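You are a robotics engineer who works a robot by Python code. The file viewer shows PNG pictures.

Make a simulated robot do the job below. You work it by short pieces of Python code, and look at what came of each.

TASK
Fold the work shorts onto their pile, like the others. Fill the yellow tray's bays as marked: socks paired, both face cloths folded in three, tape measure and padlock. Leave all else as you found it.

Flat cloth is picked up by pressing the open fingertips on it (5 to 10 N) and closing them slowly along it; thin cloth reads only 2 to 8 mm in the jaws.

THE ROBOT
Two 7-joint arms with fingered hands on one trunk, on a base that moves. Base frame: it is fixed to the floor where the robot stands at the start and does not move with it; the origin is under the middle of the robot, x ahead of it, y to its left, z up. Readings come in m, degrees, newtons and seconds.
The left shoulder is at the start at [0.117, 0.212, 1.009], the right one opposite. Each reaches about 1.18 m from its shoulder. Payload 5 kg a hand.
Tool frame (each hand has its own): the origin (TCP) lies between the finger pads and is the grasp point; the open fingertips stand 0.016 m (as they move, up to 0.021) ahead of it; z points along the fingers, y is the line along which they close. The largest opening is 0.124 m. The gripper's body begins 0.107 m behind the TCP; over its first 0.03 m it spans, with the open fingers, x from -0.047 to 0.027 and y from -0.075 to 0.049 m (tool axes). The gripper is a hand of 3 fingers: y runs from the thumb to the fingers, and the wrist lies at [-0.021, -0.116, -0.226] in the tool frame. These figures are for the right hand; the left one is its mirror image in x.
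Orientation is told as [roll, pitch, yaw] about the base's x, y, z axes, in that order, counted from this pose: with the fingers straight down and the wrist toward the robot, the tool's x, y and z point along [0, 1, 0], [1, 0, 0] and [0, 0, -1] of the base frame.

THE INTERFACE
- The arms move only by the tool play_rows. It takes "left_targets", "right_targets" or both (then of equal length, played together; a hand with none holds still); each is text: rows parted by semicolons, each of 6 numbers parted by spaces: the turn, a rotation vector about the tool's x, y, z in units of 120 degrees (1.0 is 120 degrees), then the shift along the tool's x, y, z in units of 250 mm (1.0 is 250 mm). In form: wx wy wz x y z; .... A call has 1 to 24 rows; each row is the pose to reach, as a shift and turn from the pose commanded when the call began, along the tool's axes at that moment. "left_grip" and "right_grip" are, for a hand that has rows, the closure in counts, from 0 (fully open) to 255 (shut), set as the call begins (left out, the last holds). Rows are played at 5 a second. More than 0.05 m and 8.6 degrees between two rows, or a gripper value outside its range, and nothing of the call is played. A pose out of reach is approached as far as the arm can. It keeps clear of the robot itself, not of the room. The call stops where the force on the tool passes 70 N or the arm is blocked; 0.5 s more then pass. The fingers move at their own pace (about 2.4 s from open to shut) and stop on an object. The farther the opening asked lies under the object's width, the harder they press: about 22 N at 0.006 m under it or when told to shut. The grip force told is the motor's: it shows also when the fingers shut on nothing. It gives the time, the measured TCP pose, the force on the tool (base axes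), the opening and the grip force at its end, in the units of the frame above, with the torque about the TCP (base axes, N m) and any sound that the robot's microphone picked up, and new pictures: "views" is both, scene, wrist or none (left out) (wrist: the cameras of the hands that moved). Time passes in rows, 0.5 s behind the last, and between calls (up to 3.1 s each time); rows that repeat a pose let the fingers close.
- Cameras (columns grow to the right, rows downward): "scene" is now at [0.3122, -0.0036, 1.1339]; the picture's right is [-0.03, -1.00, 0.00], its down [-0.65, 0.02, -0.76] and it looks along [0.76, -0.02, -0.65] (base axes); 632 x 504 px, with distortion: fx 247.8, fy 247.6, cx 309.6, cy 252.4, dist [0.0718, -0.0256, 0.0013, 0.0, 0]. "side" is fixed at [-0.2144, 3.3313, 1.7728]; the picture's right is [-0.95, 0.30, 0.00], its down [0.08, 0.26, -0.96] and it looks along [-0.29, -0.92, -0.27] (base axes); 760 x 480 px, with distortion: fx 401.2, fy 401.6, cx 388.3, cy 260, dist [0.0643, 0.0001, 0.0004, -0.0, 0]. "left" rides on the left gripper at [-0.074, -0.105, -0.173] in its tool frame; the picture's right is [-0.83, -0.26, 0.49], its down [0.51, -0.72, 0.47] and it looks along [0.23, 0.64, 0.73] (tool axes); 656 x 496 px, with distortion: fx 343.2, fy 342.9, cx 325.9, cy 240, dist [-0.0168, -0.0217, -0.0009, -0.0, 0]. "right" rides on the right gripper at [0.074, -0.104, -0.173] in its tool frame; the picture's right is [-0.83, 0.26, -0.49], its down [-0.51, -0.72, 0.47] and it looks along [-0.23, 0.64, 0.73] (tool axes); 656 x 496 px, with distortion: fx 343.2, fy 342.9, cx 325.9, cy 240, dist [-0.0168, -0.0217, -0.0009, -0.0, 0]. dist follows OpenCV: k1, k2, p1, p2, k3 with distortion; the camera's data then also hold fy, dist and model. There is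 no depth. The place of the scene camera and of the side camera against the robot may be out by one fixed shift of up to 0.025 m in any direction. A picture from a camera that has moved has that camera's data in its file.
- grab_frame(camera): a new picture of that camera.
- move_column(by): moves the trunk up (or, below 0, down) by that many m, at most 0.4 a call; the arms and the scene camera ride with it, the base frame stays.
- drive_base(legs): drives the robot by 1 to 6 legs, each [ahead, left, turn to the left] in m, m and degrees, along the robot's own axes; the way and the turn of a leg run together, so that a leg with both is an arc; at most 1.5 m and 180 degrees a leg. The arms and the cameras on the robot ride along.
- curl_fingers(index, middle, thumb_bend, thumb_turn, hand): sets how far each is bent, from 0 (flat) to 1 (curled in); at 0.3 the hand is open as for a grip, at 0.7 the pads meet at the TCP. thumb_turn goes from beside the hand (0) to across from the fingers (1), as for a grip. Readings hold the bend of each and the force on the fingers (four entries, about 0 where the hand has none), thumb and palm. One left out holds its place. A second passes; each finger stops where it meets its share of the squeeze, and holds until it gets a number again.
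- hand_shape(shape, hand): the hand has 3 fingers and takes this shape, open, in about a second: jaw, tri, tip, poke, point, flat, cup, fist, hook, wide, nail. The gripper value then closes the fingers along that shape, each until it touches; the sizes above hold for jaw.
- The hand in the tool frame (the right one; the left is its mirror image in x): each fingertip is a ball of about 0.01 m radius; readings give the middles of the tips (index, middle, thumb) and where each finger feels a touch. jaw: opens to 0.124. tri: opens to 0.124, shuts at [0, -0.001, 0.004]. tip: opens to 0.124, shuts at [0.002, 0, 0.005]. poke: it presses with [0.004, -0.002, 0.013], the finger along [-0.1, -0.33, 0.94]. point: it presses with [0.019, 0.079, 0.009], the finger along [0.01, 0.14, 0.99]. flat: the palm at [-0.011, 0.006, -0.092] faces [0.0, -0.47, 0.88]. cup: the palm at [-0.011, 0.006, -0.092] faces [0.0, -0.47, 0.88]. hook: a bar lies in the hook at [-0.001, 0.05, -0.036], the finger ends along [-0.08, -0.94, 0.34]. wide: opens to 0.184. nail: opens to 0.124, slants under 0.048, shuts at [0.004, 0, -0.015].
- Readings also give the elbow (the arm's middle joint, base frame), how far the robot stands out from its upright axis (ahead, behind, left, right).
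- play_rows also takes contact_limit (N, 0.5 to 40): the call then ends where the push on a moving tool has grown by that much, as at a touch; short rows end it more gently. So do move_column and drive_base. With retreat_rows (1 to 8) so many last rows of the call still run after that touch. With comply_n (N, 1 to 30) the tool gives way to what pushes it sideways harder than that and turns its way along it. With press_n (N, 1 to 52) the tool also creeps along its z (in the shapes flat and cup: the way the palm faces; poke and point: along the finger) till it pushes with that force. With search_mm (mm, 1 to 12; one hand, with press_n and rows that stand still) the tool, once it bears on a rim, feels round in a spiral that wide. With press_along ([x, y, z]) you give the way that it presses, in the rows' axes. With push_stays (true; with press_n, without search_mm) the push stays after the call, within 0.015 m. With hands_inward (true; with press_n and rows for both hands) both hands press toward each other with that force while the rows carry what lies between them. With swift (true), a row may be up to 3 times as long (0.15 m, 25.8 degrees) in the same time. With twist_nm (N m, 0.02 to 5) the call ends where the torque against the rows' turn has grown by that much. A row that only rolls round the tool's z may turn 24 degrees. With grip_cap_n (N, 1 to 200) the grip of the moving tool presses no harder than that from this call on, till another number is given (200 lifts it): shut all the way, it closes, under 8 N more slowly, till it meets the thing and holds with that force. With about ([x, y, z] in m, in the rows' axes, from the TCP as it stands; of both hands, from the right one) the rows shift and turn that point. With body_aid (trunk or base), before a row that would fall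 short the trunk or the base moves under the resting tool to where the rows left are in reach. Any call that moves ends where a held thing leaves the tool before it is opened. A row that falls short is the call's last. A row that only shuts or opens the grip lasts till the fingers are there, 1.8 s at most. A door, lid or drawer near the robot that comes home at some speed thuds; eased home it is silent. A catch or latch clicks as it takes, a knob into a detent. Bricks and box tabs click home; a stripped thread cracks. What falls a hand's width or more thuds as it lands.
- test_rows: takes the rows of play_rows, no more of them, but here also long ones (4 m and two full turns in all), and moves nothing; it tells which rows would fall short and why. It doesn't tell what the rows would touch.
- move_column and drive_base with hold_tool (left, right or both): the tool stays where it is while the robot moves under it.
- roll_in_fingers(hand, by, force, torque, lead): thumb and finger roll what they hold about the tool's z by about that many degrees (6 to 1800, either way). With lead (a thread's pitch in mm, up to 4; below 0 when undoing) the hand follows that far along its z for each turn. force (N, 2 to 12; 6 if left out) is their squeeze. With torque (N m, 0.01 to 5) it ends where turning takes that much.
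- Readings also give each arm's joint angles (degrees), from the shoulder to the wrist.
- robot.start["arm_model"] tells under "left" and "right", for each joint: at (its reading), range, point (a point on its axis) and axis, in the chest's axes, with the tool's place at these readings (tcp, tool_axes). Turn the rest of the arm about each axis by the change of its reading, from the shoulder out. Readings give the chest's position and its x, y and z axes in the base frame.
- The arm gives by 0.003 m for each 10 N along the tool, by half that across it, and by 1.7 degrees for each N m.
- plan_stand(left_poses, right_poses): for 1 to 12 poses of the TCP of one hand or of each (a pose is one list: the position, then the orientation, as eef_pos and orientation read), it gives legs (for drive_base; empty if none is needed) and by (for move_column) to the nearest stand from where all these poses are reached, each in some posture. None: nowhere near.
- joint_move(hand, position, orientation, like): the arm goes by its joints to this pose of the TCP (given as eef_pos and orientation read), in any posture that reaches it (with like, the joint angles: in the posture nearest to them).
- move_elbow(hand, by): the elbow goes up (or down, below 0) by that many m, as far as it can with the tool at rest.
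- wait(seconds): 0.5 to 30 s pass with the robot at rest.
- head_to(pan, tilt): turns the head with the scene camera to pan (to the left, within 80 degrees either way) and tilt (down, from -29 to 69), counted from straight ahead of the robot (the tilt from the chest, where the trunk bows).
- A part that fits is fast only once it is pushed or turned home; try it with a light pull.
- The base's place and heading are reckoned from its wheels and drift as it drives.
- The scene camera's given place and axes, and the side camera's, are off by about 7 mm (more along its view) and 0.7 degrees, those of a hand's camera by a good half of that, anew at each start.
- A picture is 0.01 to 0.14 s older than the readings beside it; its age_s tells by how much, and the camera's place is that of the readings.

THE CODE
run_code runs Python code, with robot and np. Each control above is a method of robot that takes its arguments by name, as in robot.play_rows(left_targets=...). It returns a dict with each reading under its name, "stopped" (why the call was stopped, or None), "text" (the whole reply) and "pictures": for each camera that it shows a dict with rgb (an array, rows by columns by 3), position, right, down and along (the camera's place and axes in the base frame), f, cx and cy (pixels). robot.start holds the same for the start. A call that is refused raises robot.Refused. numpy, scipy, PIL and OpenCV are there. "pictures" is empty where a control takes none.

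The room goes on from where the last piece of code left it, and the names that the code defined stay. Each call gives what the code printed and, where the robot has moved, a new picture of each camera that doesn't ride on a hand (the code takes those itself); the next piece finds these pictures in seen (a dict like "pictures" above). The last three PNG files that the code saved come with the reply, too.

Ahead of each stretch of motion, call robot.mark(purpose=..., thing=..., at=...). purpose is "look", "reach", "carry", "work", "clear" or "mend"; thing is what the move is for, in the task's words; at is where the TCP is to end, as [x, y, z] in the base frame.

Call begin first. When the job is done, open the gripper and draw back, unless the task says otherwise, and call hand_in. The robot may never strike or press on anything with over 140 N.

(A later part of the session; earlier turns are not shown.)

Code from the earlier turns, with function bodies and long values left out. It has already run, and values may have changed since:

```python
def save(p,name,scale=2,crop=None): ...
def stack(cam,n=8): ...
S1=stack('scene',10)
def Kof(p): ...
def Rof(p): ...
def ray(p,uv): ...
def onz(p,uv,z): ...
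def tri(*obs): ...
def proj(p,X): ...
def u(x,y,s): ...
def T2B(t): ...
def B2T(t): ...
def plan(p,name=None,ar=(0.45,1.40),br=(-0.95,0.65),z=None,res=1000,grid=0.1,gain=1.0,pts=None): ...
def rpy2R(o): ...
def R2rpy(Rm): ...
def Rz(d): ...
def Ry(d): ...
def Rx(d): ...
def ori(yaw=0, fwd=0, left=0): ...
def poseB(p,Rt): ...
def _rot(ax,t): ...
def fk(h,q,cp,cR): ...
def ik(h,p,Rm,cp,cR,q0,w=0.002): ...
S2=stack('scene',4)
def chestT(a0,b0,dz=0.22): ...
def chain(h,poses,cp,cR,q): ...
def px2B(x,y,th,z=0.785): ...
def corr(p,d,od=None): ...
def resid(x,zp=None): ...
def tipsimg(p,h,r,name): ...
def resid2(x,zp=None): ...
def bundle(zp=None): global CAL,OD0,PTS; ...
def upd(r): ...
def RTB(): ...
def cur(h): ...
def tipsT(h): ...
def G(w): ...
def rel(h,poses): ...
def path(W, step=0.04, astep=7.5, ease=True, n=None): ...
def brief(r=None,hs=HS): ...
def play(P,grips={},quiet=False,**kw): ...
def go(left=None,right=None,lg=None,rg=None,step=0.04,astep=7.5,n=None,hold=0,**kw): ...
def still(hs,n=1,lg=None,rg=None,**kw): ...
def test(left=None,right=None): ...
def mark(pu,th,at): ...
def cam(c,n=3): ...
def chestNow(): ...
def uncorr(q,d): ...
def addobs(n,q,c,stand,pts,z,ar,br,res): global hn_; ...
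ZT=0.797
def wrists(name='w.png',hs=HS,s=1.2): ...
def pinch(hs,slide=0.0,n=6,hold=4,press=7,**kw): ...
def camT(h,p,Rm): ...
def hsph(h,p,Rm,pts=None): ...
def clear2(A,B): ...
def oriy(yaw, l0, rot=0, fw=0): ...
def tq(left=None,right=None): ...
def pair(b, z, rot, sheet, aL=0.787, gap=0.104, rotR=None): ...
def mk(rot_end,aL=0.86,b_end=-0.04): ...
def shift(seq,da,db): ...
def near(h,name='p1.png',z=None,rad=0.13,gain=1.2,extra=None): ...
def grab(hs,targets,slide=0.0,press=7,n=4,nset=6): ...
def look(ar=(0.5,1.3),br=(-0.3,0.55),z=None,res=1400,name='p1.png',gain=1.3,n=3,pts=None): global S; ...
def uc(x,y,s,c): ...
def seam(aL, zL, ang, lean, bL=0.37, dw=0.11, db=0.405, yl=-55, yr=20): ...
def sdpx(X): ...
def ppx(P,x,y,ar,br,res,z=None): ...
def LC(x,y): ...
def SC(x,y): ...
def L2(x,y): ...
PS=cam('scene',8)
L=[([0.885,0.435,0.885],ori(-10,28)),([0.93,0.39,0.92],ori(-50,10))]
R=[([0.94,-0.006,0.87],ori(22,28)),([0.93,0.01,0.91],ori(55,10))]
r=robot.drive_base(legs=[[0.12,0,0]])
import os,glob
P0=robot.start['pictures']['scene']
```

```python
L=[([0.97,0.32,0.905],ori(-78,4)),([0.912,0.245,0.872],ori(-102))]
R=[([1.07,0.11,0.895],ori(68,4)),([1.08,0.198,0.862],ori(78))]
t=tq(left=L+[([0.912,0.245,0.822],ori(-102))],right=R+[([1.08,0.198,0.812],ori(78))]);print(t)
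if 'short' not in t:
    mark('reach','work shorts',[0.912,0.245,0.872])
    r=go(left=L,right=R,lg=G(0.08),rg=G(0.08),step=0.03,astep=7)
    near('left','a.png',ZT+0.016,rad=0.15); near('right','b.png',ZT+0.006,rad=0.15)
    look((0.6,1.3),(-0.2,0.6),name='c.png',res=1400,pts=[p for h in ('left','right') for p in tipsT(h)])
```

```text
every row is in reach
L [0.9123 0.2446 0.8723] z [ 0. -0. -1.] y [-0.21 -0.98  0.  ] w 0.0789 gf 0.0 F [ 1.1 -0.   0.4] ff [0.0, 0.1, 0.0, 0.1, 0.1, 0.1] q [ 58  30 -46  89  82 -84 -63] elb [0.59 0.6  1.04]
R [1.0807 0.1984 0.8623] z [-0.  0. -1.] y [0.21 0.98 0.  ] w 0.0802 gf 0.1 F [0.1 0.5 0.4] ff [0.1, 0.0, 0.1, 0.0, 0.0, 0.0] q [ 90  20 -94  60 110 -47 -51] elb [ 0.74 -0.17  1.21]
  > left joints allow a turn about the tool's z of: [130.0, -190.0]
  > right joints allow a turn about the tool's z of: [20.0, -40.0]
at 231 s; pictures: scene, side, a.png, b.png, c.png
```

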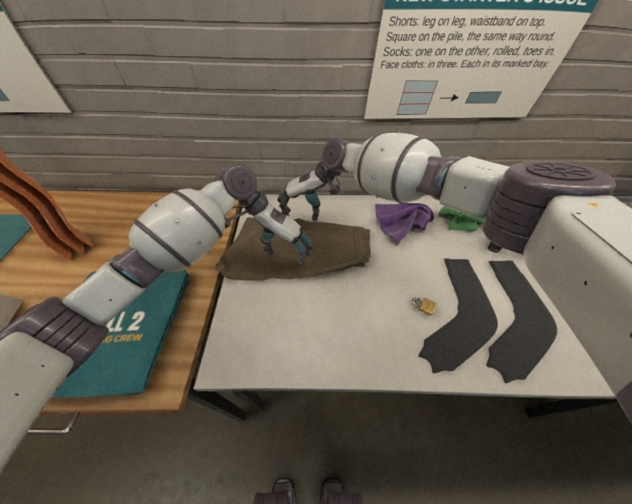

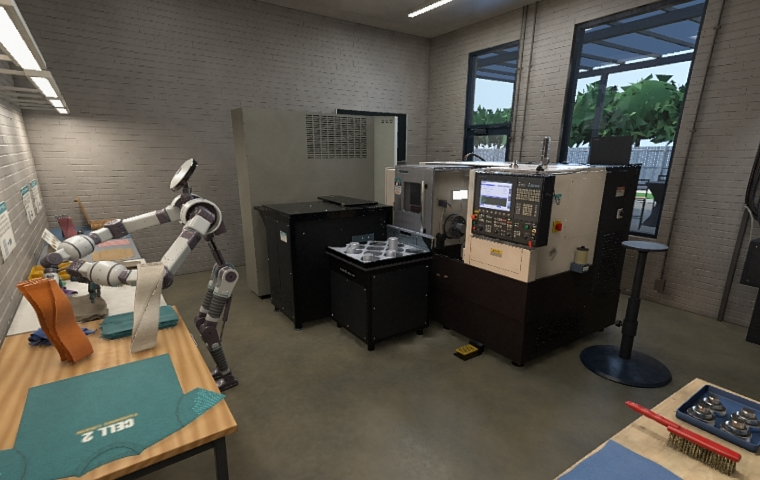

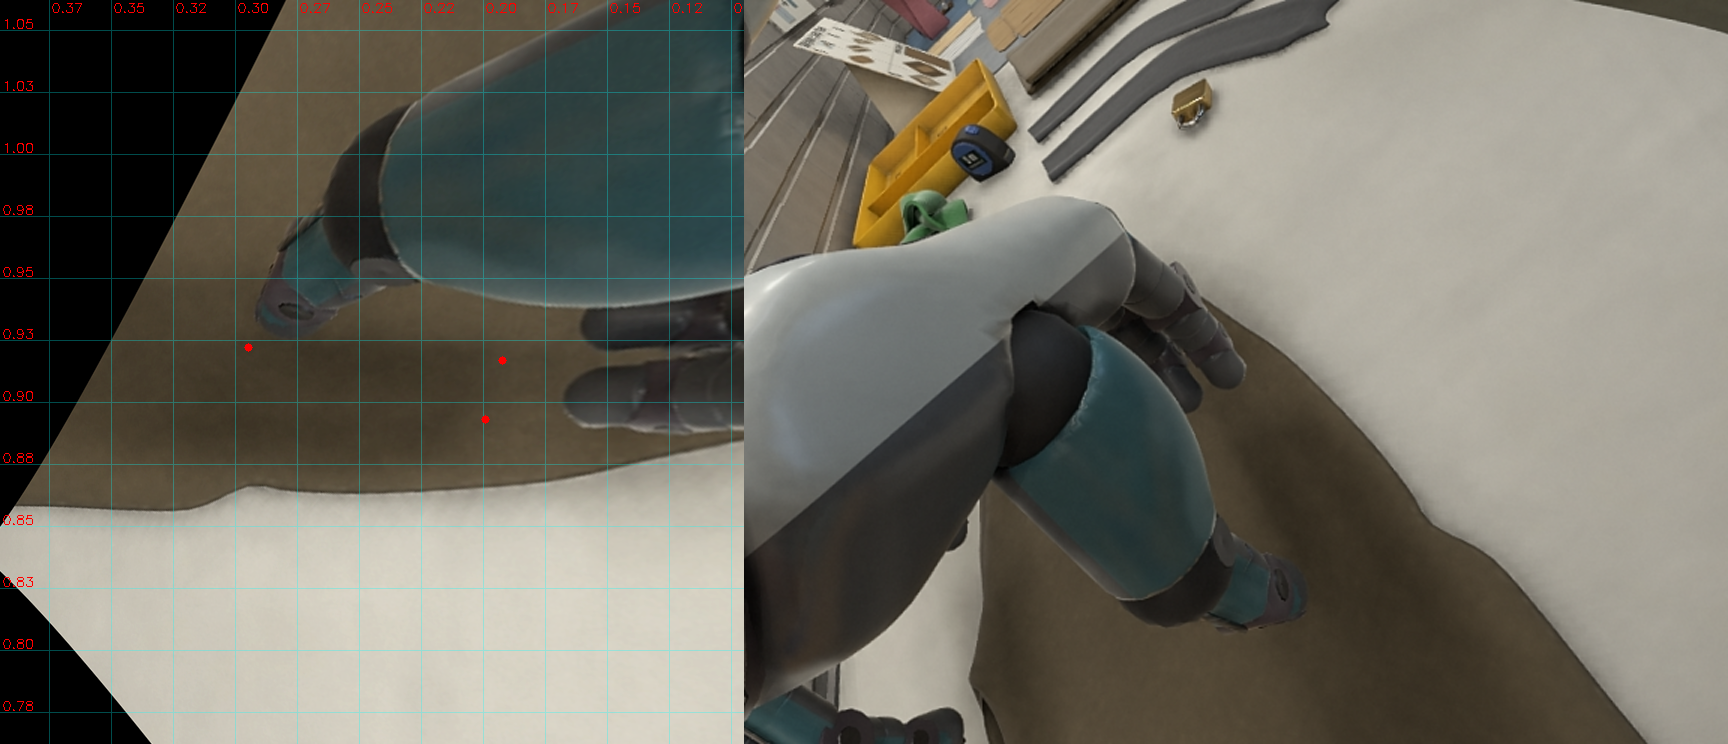

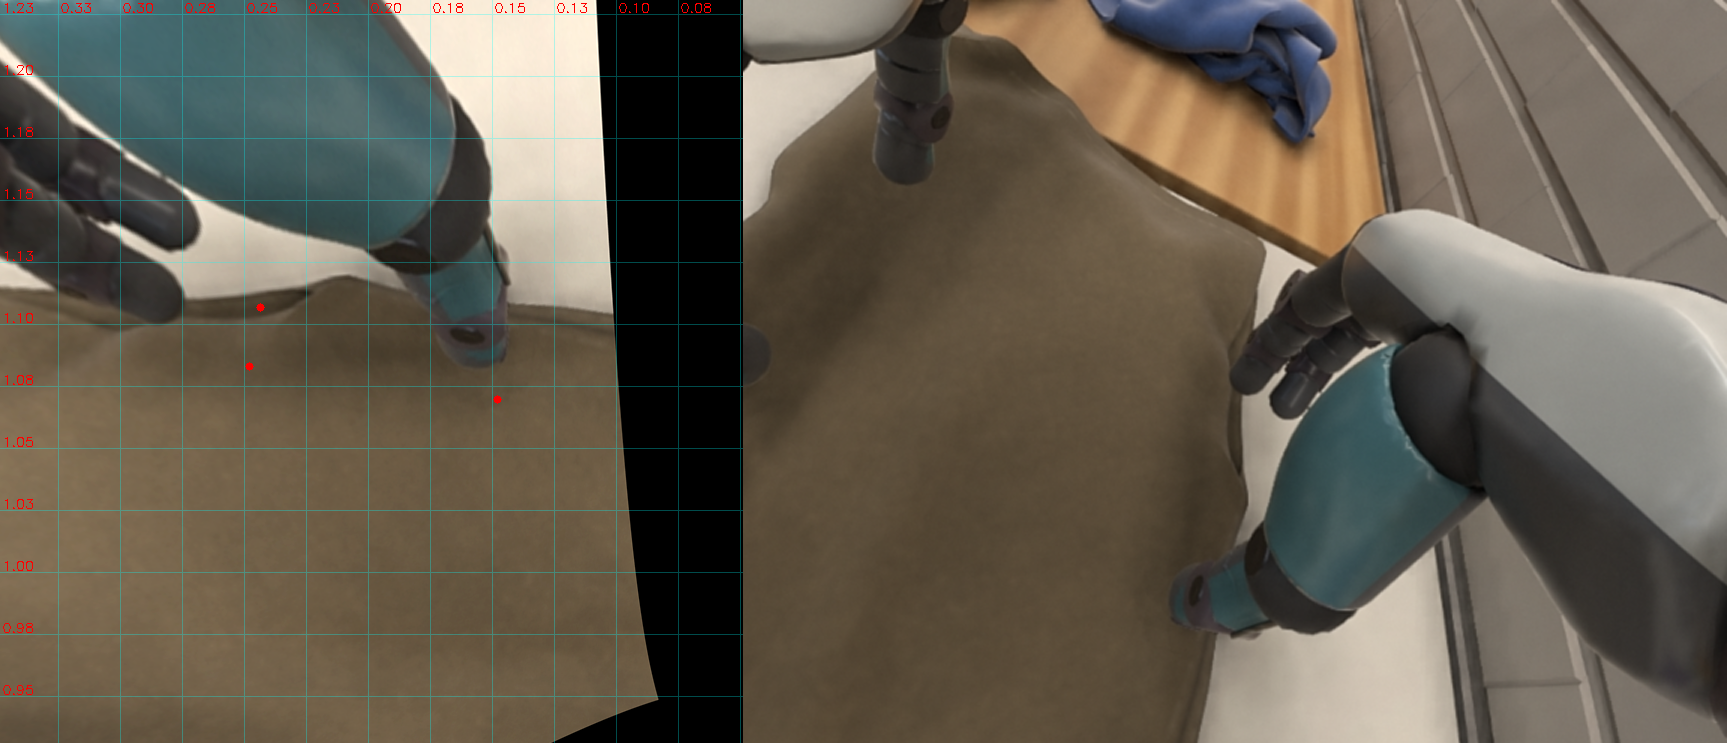

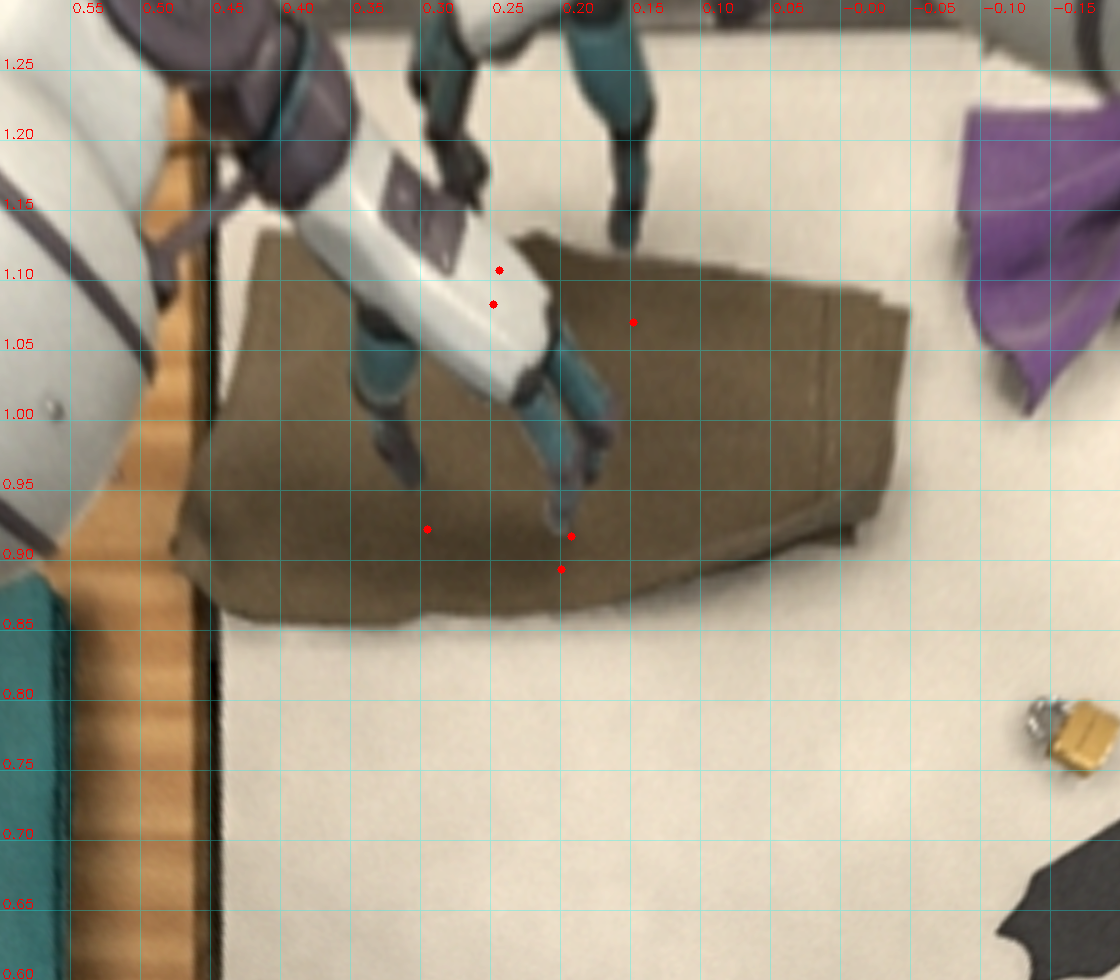

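```python
mark('reach','work shorts',[0.913,0.254,0.825])
r=grab(['left','right'],[([0.913,0.254,0.838],ori(-102)),([1.063,0.211,0.828],ori(78))],press=8,n=6)
mark('carry','work shorts',[0.913,0.254,0.88])
r=go(left=[([0.913,0.254,0.885],ori(-102))],right=[([1.063,0.211,0.875],ori(78))],step=0.012)
wrists('b.png',s=1.3)
save(cam('scene',8),'c.png',6,crop=(200,170,400,310))
```

```text
contact [array([0.9128, 0.2544, 0.8229]), array([1.0627, 0.2112, 0.8115])] [6.8, 6.8]
L [0.9125 0.254  0.8234] z [ 0.  0. -1.] y [-0.21 -0.98 -0.  ] w 0.0275 gf 0.1 F [ 0.6 -0.7  8.9] ff [0.1, 0.0, 0.0, 0.0, 0.0, 0.0] q [ 56  30 -46  85  81 -81 -67] elb [0.58 0.6  1.03]
R [1.0628 0.2108 0.812 ] z [ 0. -0. -1.] y [ 0.21  0.98 -0.  ] w 0.0262 gf 0.0 F [ 0.4 -0.2  7.9] ff [0.0, 0.1, 0.1, 0.1, 0.1, 0.0] q [ 86  19 -93  59 108 -45 -51] elb [ 0.73 -0.17  1.18]
  > left_mean force: [0.94, -0.47, 7.99]
  > right_mean force: [0.21, -0.03, 7.65]
  > left joints allow a turn about the tool's z of: [120.0, -200.0]
  > right joints allow a turn about the tool's z of: [20.0, -40.0]
L [0.9141 0.2548 0.8815] z [-0.  0. -1.] y [-0.21 -0.98 -0.  ] w 0.0 gf 21.8 F [ 1.5 -0.6 -0.3] ff [0.0, 0.1, 0.0, 0.0, 0.0, 0.0] q [ 59  31 -45  89  83 -85 -63] elb [0.59 0.61 1.04]
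R [1.0635 0.2109 0.8706] z [ 0.  0. -1.] y [0.21 0.98 0.  ] w 0.0 gf 22.4 F [-0.8  0.8 -0.3] ff [0.0, 0.0, 0.0, 0.0, 0.0, 0.0] q [ 90  22 -94  65 107 -46 -46] elb [ 0.74 -0.18  1.21]
  > left joints allow a turn about the tool's z of: [120.0, -190.0]
  > right joints allow a turn about the tool's z of: [20.0, -60.0]
at 240 s; pictures: scene, side, b.png, c.png
```

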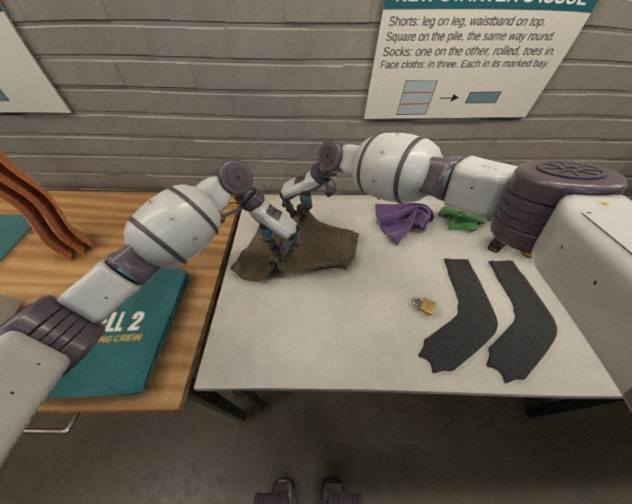

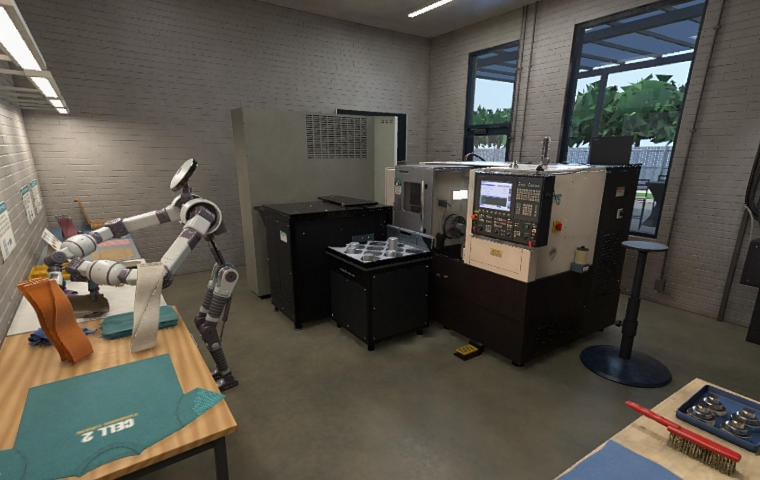

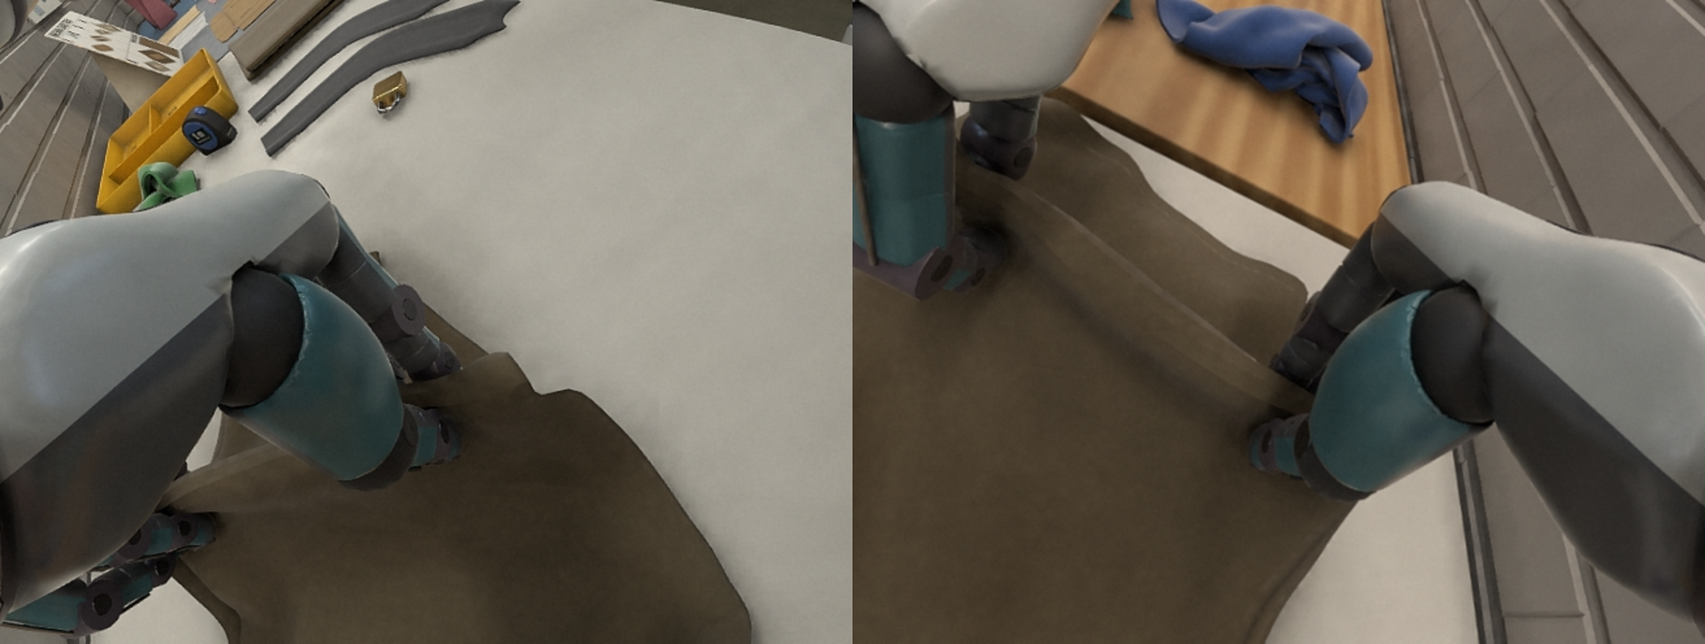

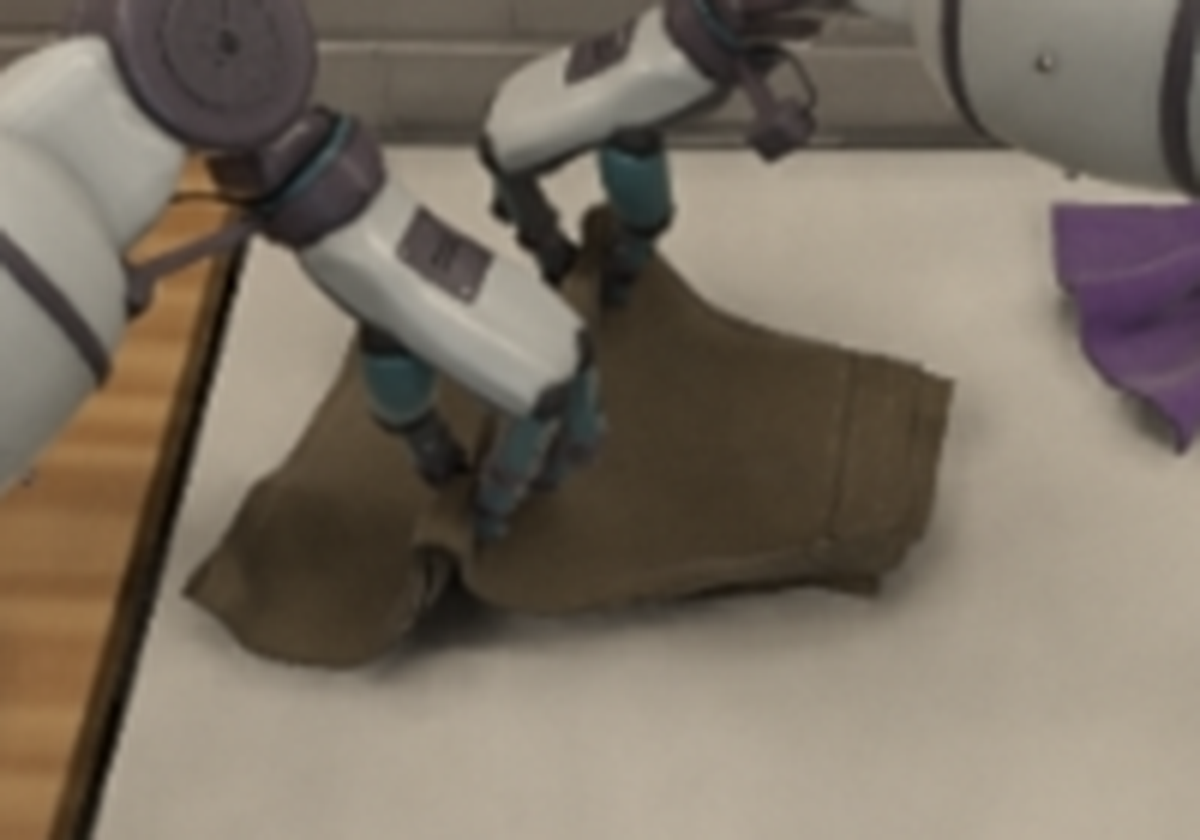

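```python
L=[([0.905,0.245,1.0],ori(-100)),([0.86,0.215,1.11],ori(-95)),([0.78,0.19,1.15],ori(-90))]
R=[([1.056,0.205,0.99],ori(80)),([1.013,0.19,1.10],ori(85)),([0.934,0.18,1.14],ori(90))]
t=tq(left=L,right=R);print(t)
if 'short' not in t:
    mark('carry','work shorts',[0.78,0.19,1.15])
    r=go(left=L,right=R,step=0.022,hold=2)
    wrists('b.png',s=1.3)
    PS=cam('scene',8); save(PS,'c.png',3,crop=(120,60,500,380))
    save(cam('side',8),'a.png',6,crop=(30,170,230,340))
```

```text
every row is in reach
L [0.7796 0.1907 1.1497] z [-0. -0. -1.] y [-0. -1.  0.] w 0.0 gf 22.2 F [ 1.5 -0.4 -0.9] ff [0.0, 0.0, 0.0, 0.1, 0.0, 0.1] q [ 69  33 -39 121  87 -93 -17] elb [0.64 0.62 1.11]
R [0.9341 0.1791 1.1392] z [-0.  0. -1.] y [-0.  1.  0.] w 0.0 gf 21.5 F [ 0.1  0.5 -0.9] ff [0.0, 0.1, 0.0, 0.0, 0.0, 0.1] q [108  37 -89  96 112 -60 -36] elb [ 0.7  -0.3   1.35]
  > left_mean force: [1.04, 0.04, -0.78]
  > right_mean force: [-0.13, 0.45, -0.75]
  > left joints allow a turn about the tool's z of: [120.0, -170.0]
  > right joints allow a turn about the tool's z of: [70.0, -140.0]
Traceback (most recent call last):
  File "code83", line 9, in <module>
    save(cam('side',8),'a.png',6,crop=(30,170,230,340))
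         ~~~^^^^^^^^^^
  File "code13", line 86, in cam
    def cam(c,n=3): return corr(stack(c,n),CAL[c])
                                           ~~~^^^
KeyError: 'side'
at 246 s; pictures: scene, side, b.png, c.png
```

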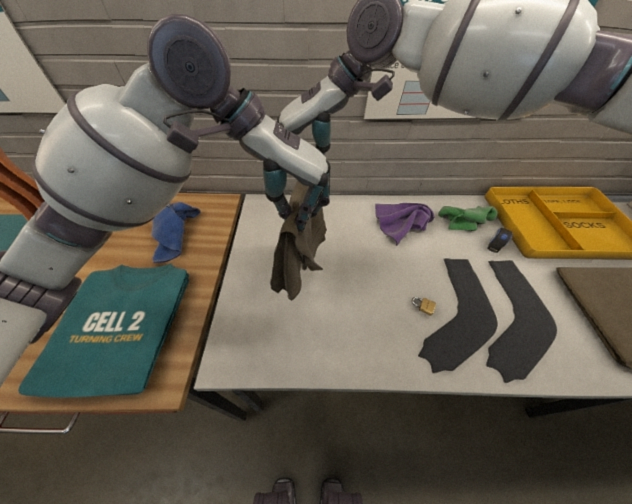

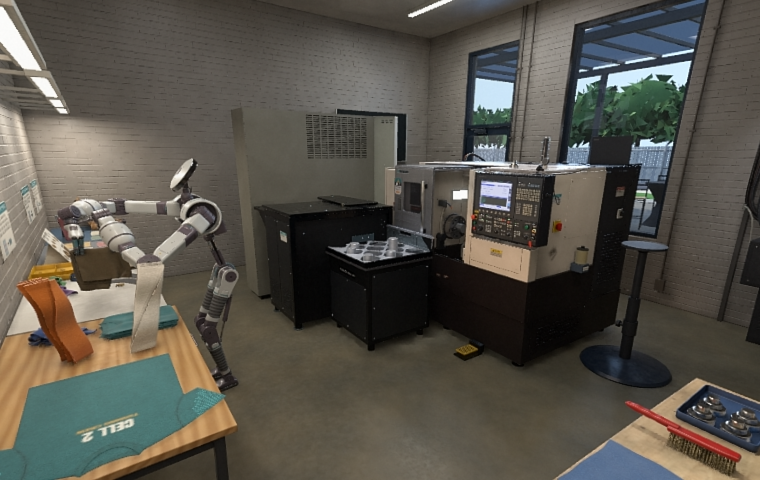

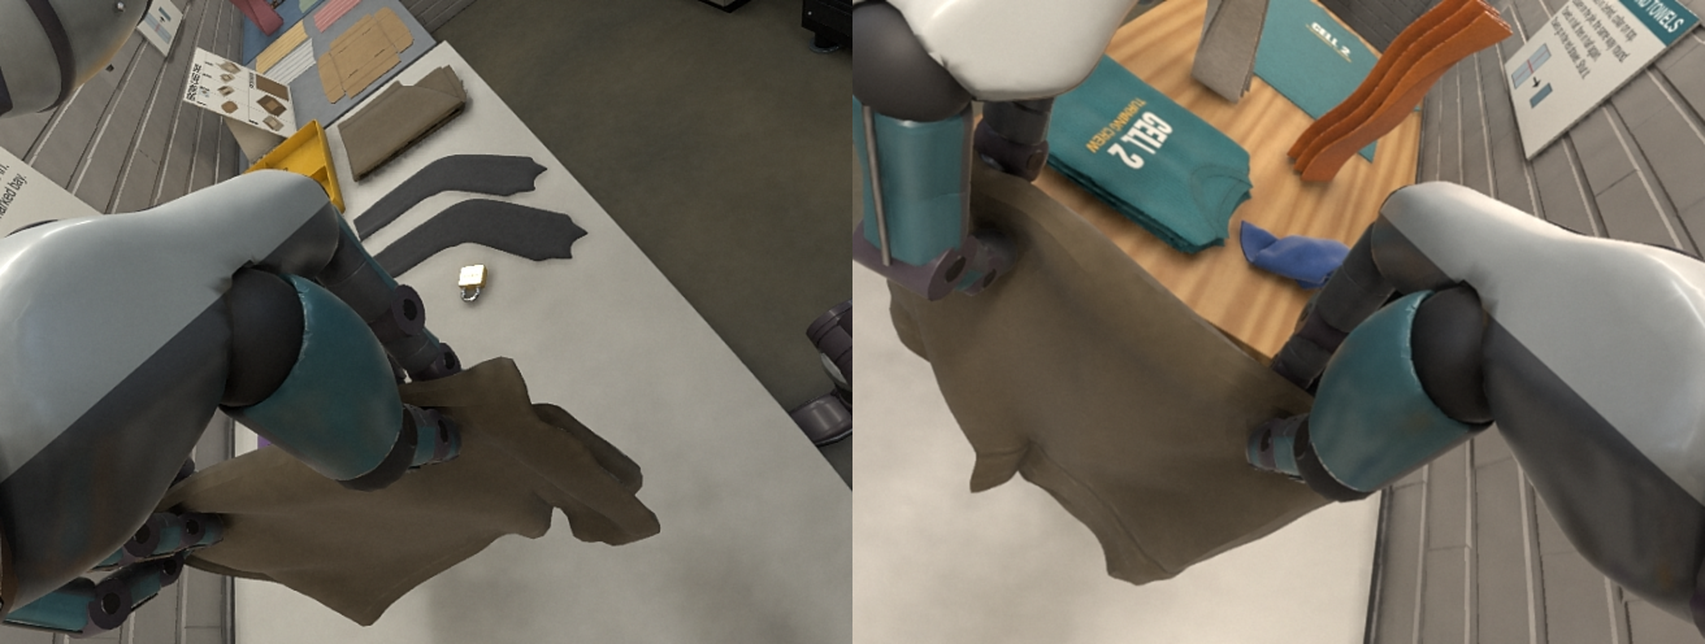

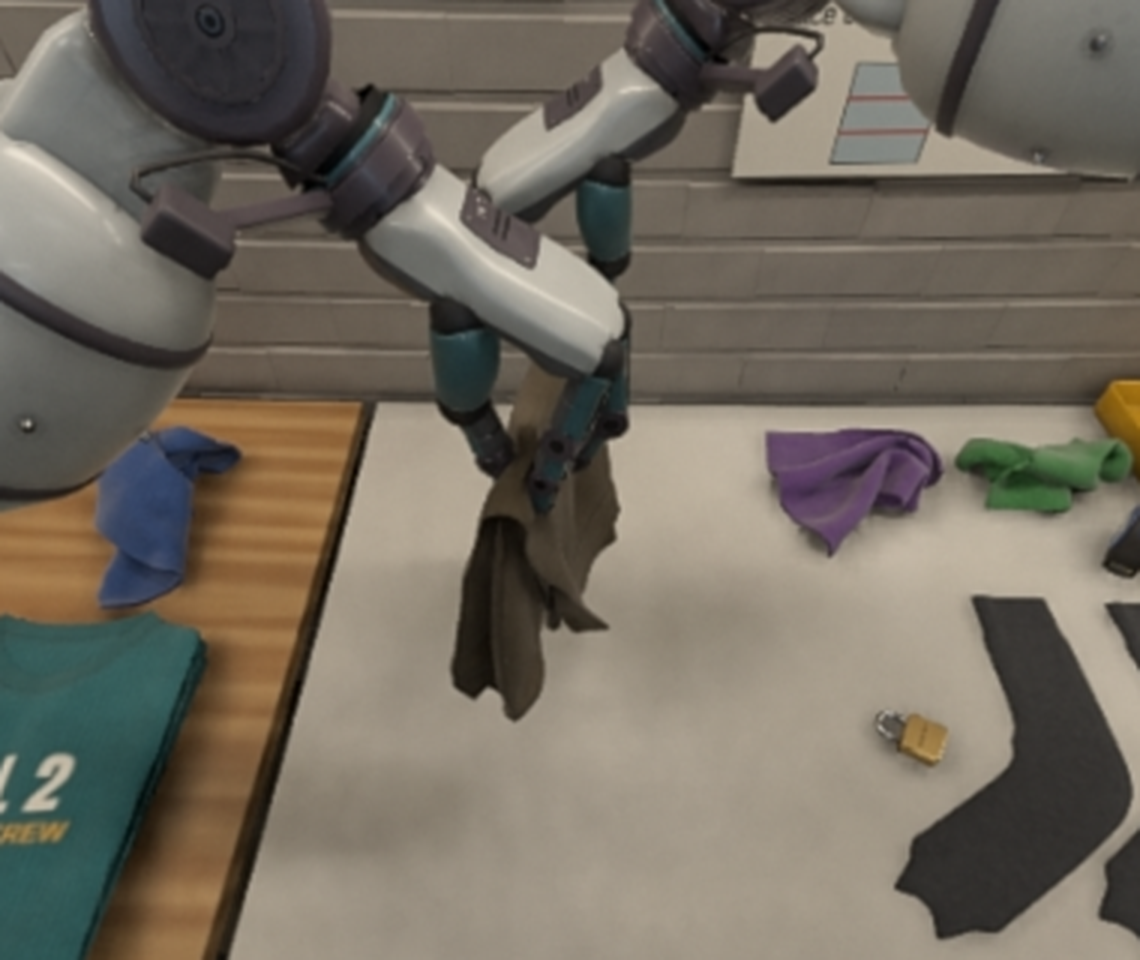

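```python
print(ori(-90,0,-30)[:,2])
ch=chestNow()[0]
def layseq(b0,aL,aR,pts):
    return [([aL,b0+b,z+0.01],ori(-90,0,-ll)) for b,z,ll,lr in pts],[([aR,b0+b-0.01,z],ori(90,0,-lr)) for b,z,ll,lr in pts]
for off in (-0.12,-0.08,-0.02):
  for da in (0.0,0.05):
    pts=[(off,1.08,0,0),(off+0.07,1.0,10,10),(off+0.15,0.92,25,22),(off+0.22,0.86,38,32)]
    L,R=layseq(ch[1],0.78+da,0.934+da,pts)
    print(off,da,tq(left=L,right=R))
save(stack('side',8),'a.png',6,crop=(30,170,230,340))
save(PS,'c.png',8,crop=(250,190,350,310))
```

```text
[ 0.    -0.5   -0.866]
-0.12 0.0 every row is in reach
-0.12 0.05 every row is in reach
-0.08 0.0 every row is in reach
-0.08 0.05 every row is in reach
-0.02 0.0 every row is in reach
-0.02 0.05 every row is in reach
at 246 s; pictures: scene, side, a.png, c.png
```

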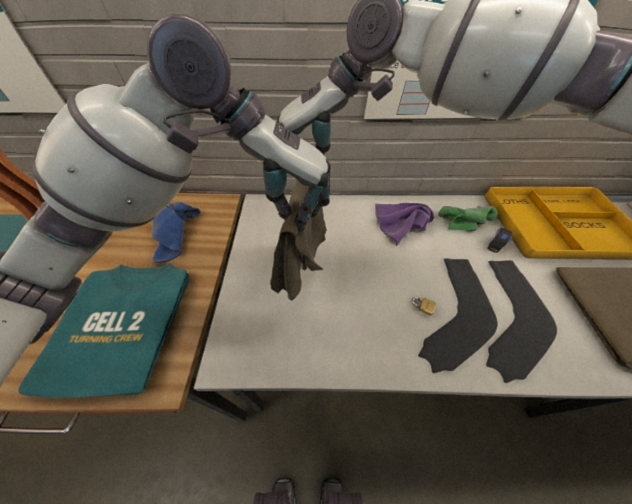

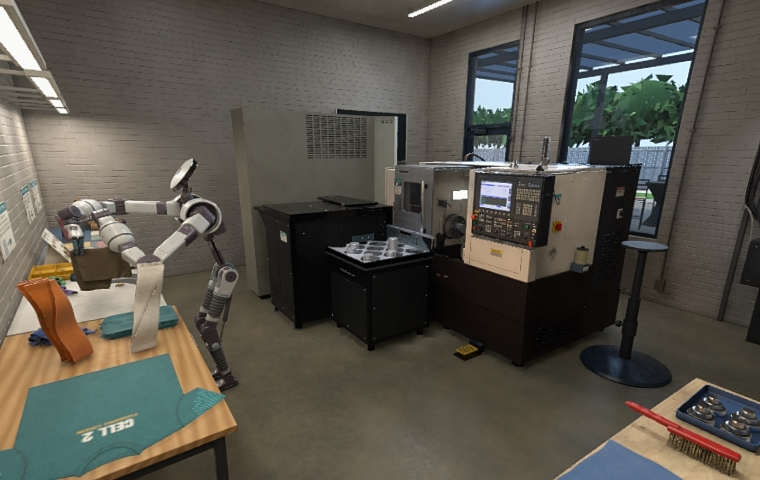

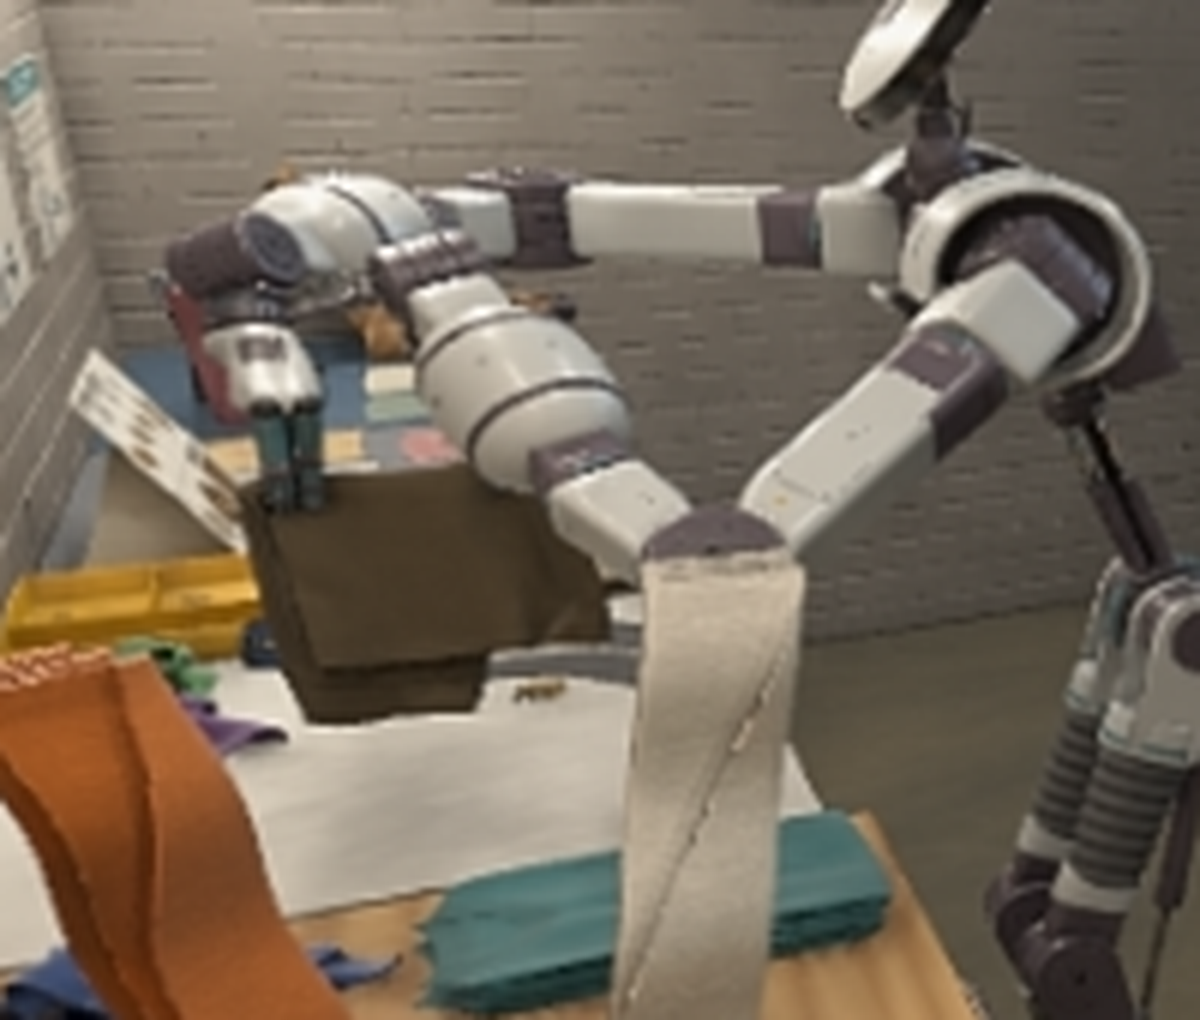

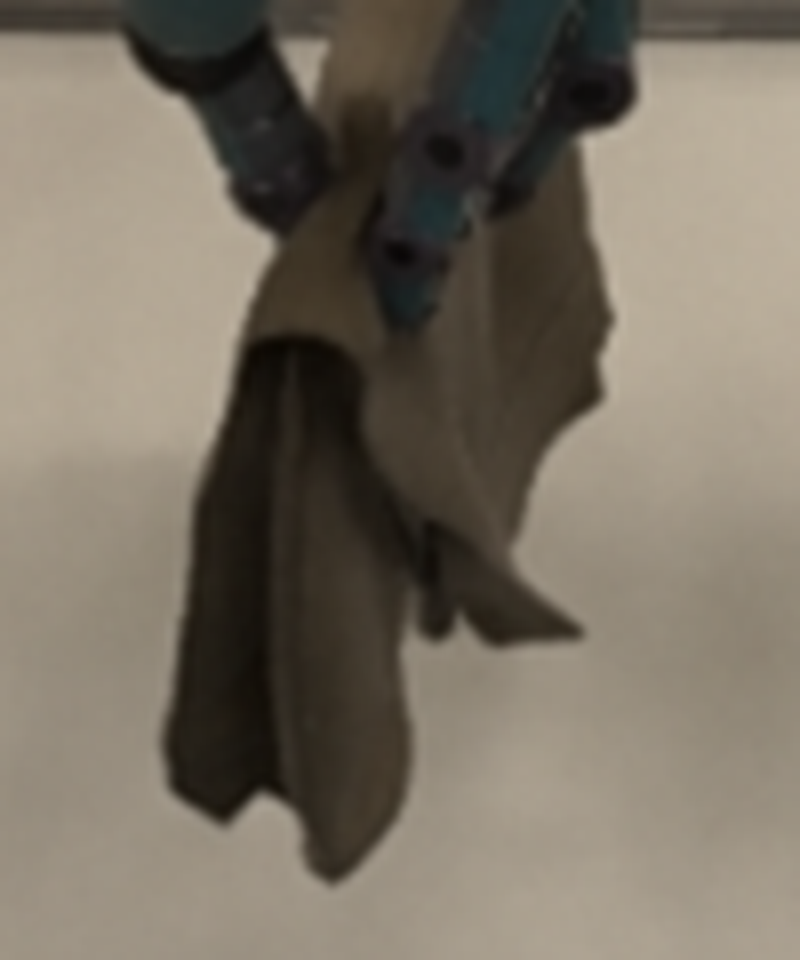

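```python
mark('carry','work shorts',[0.72,-0.74,1.15])
r=robot.drive_base(legs=[[-0.06,-0.93,0]]); upd(r); brief(); print(chestNow())
look((0.5,1.3),(-1.1,-0.3),name='a.png',res=1400,n=8)
wrists('b.png',s=1.3)
```

```text
L [ 0.7241 -0.7316  1.1494] z [-0. -0. -1.] y [-0.01 -1.    0.  ] w 0.0 gf 22.2 F [ 1.  -0.2 -1.1] ff [0.0, 0.0, 0.1, 0.0, 0.0, 0.1] q [ 69  33 -39 121  87 -93 -17] elb [ 0.59 -0.3   1.11]
R [ 0.8785 -0.7446  1.1388] z [ 0.  0. -1.] y [0.01 1.   0.  ] w 0.0 gf 22.2 F [ 0.1  0.5 -0.7] ff [0.0, 0.0, 0.1, 0.1, 0.0, 0.0] q [108  37 -89  96 112 -60 -36] elb [ 0.64 -1.22  1.35]
(array([ 0.2171, -0.7497,  1.3429]), array([[ 0.9614,  0.0042,  0.2751],
       [-0.0038,  1.    , -0.0018],
       [-0.2751,  0.0007,  0.9614]]))
at 256 s; pictures: scene, side, a.png, b.png
```

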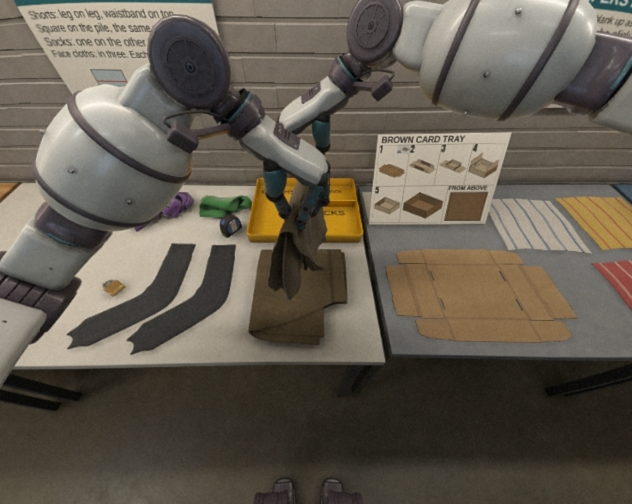

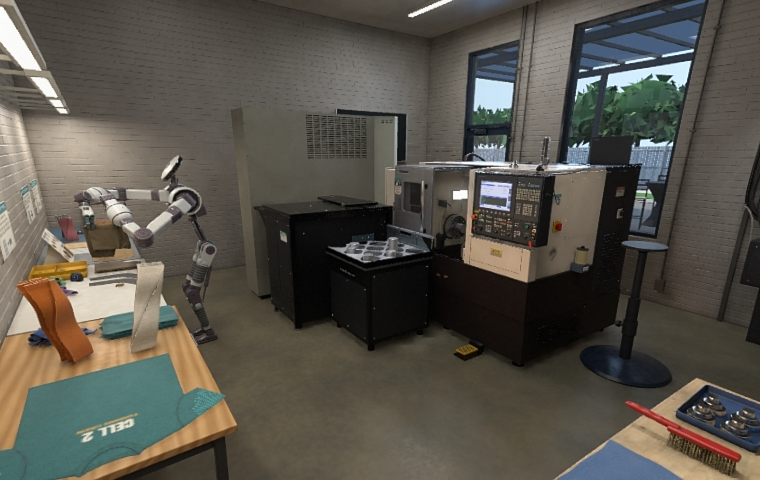

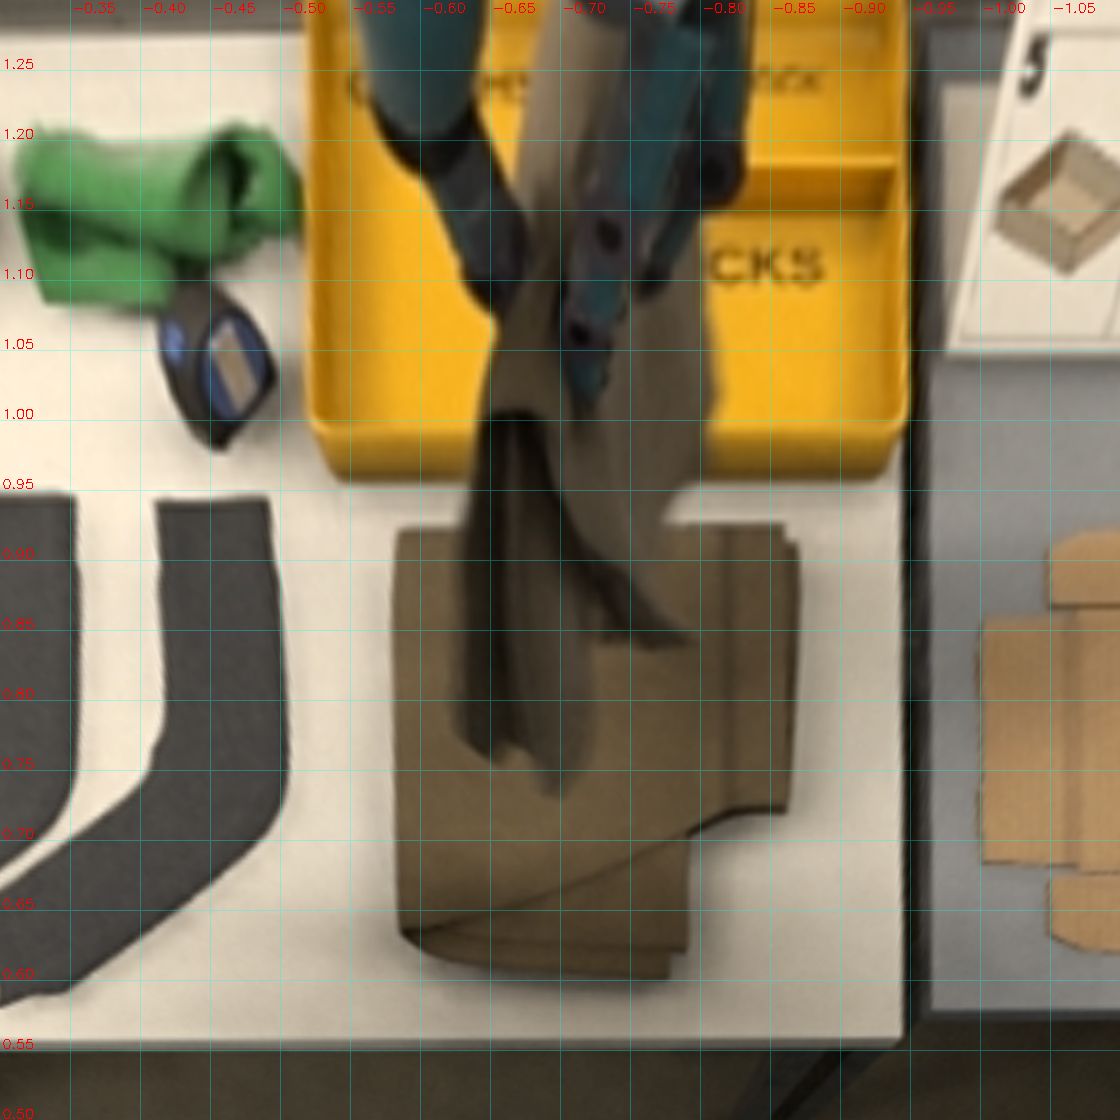

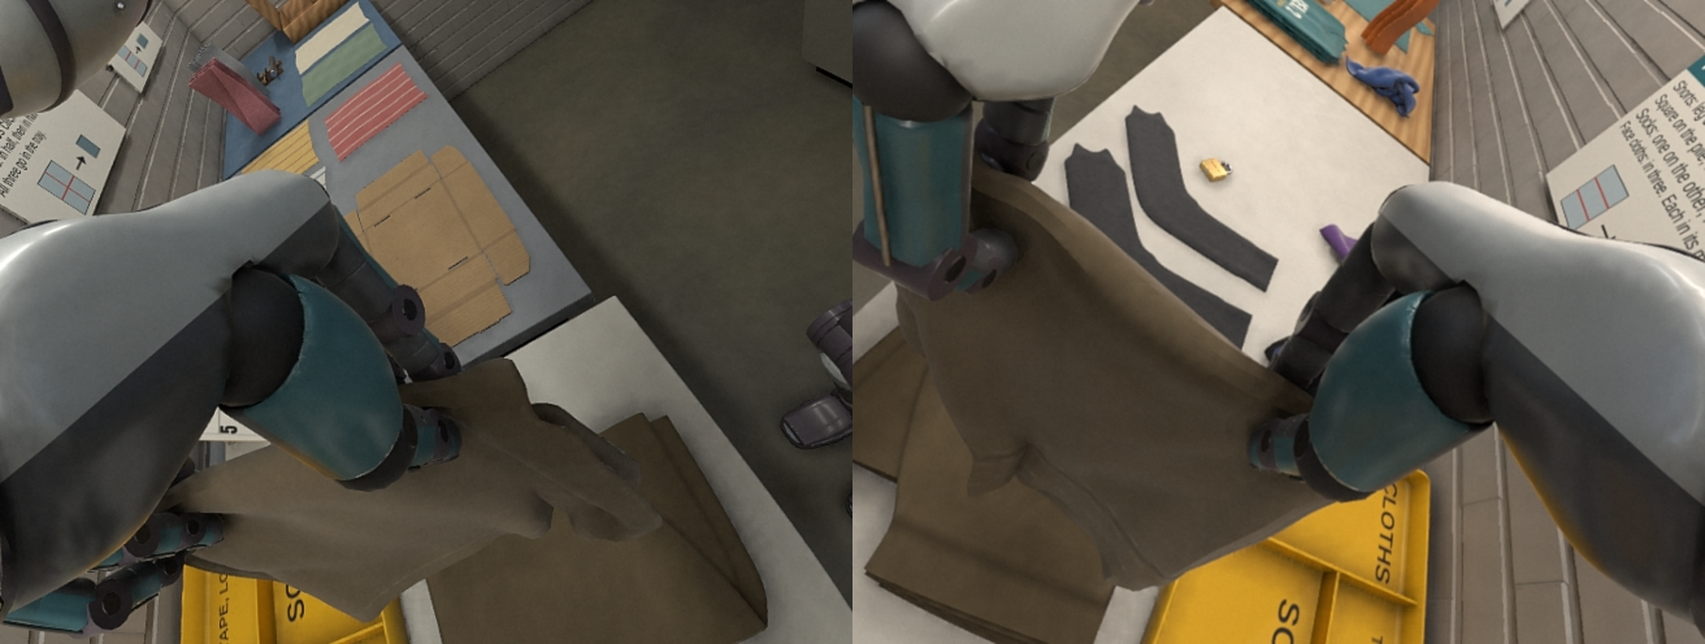

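```python
PL=cam('left',6);PR=cam('right',6);PS=cam('scene',8)
A=plan(PL,'a.png',ar=(0.55,1.0),br=(-0.95,-0.5),z=ZT+0.035,res=1800,grid=0.05,gain=1.8)
B=plan(PR,'b.png',ar=(0.55,1.0),br=(-0.95,-0.5),z=ZT+0.025,res=1800,grid=0.05,gain=1.8)
C=plan(PS,'c.png',ar=(0.55,1.0),br=(-0.95,-0.5),z=ZT+0.025,res=1800,grid=0.05,gain=1.8)
```

```text
at 259 s; pictures: a.png, b.png, c.png
```

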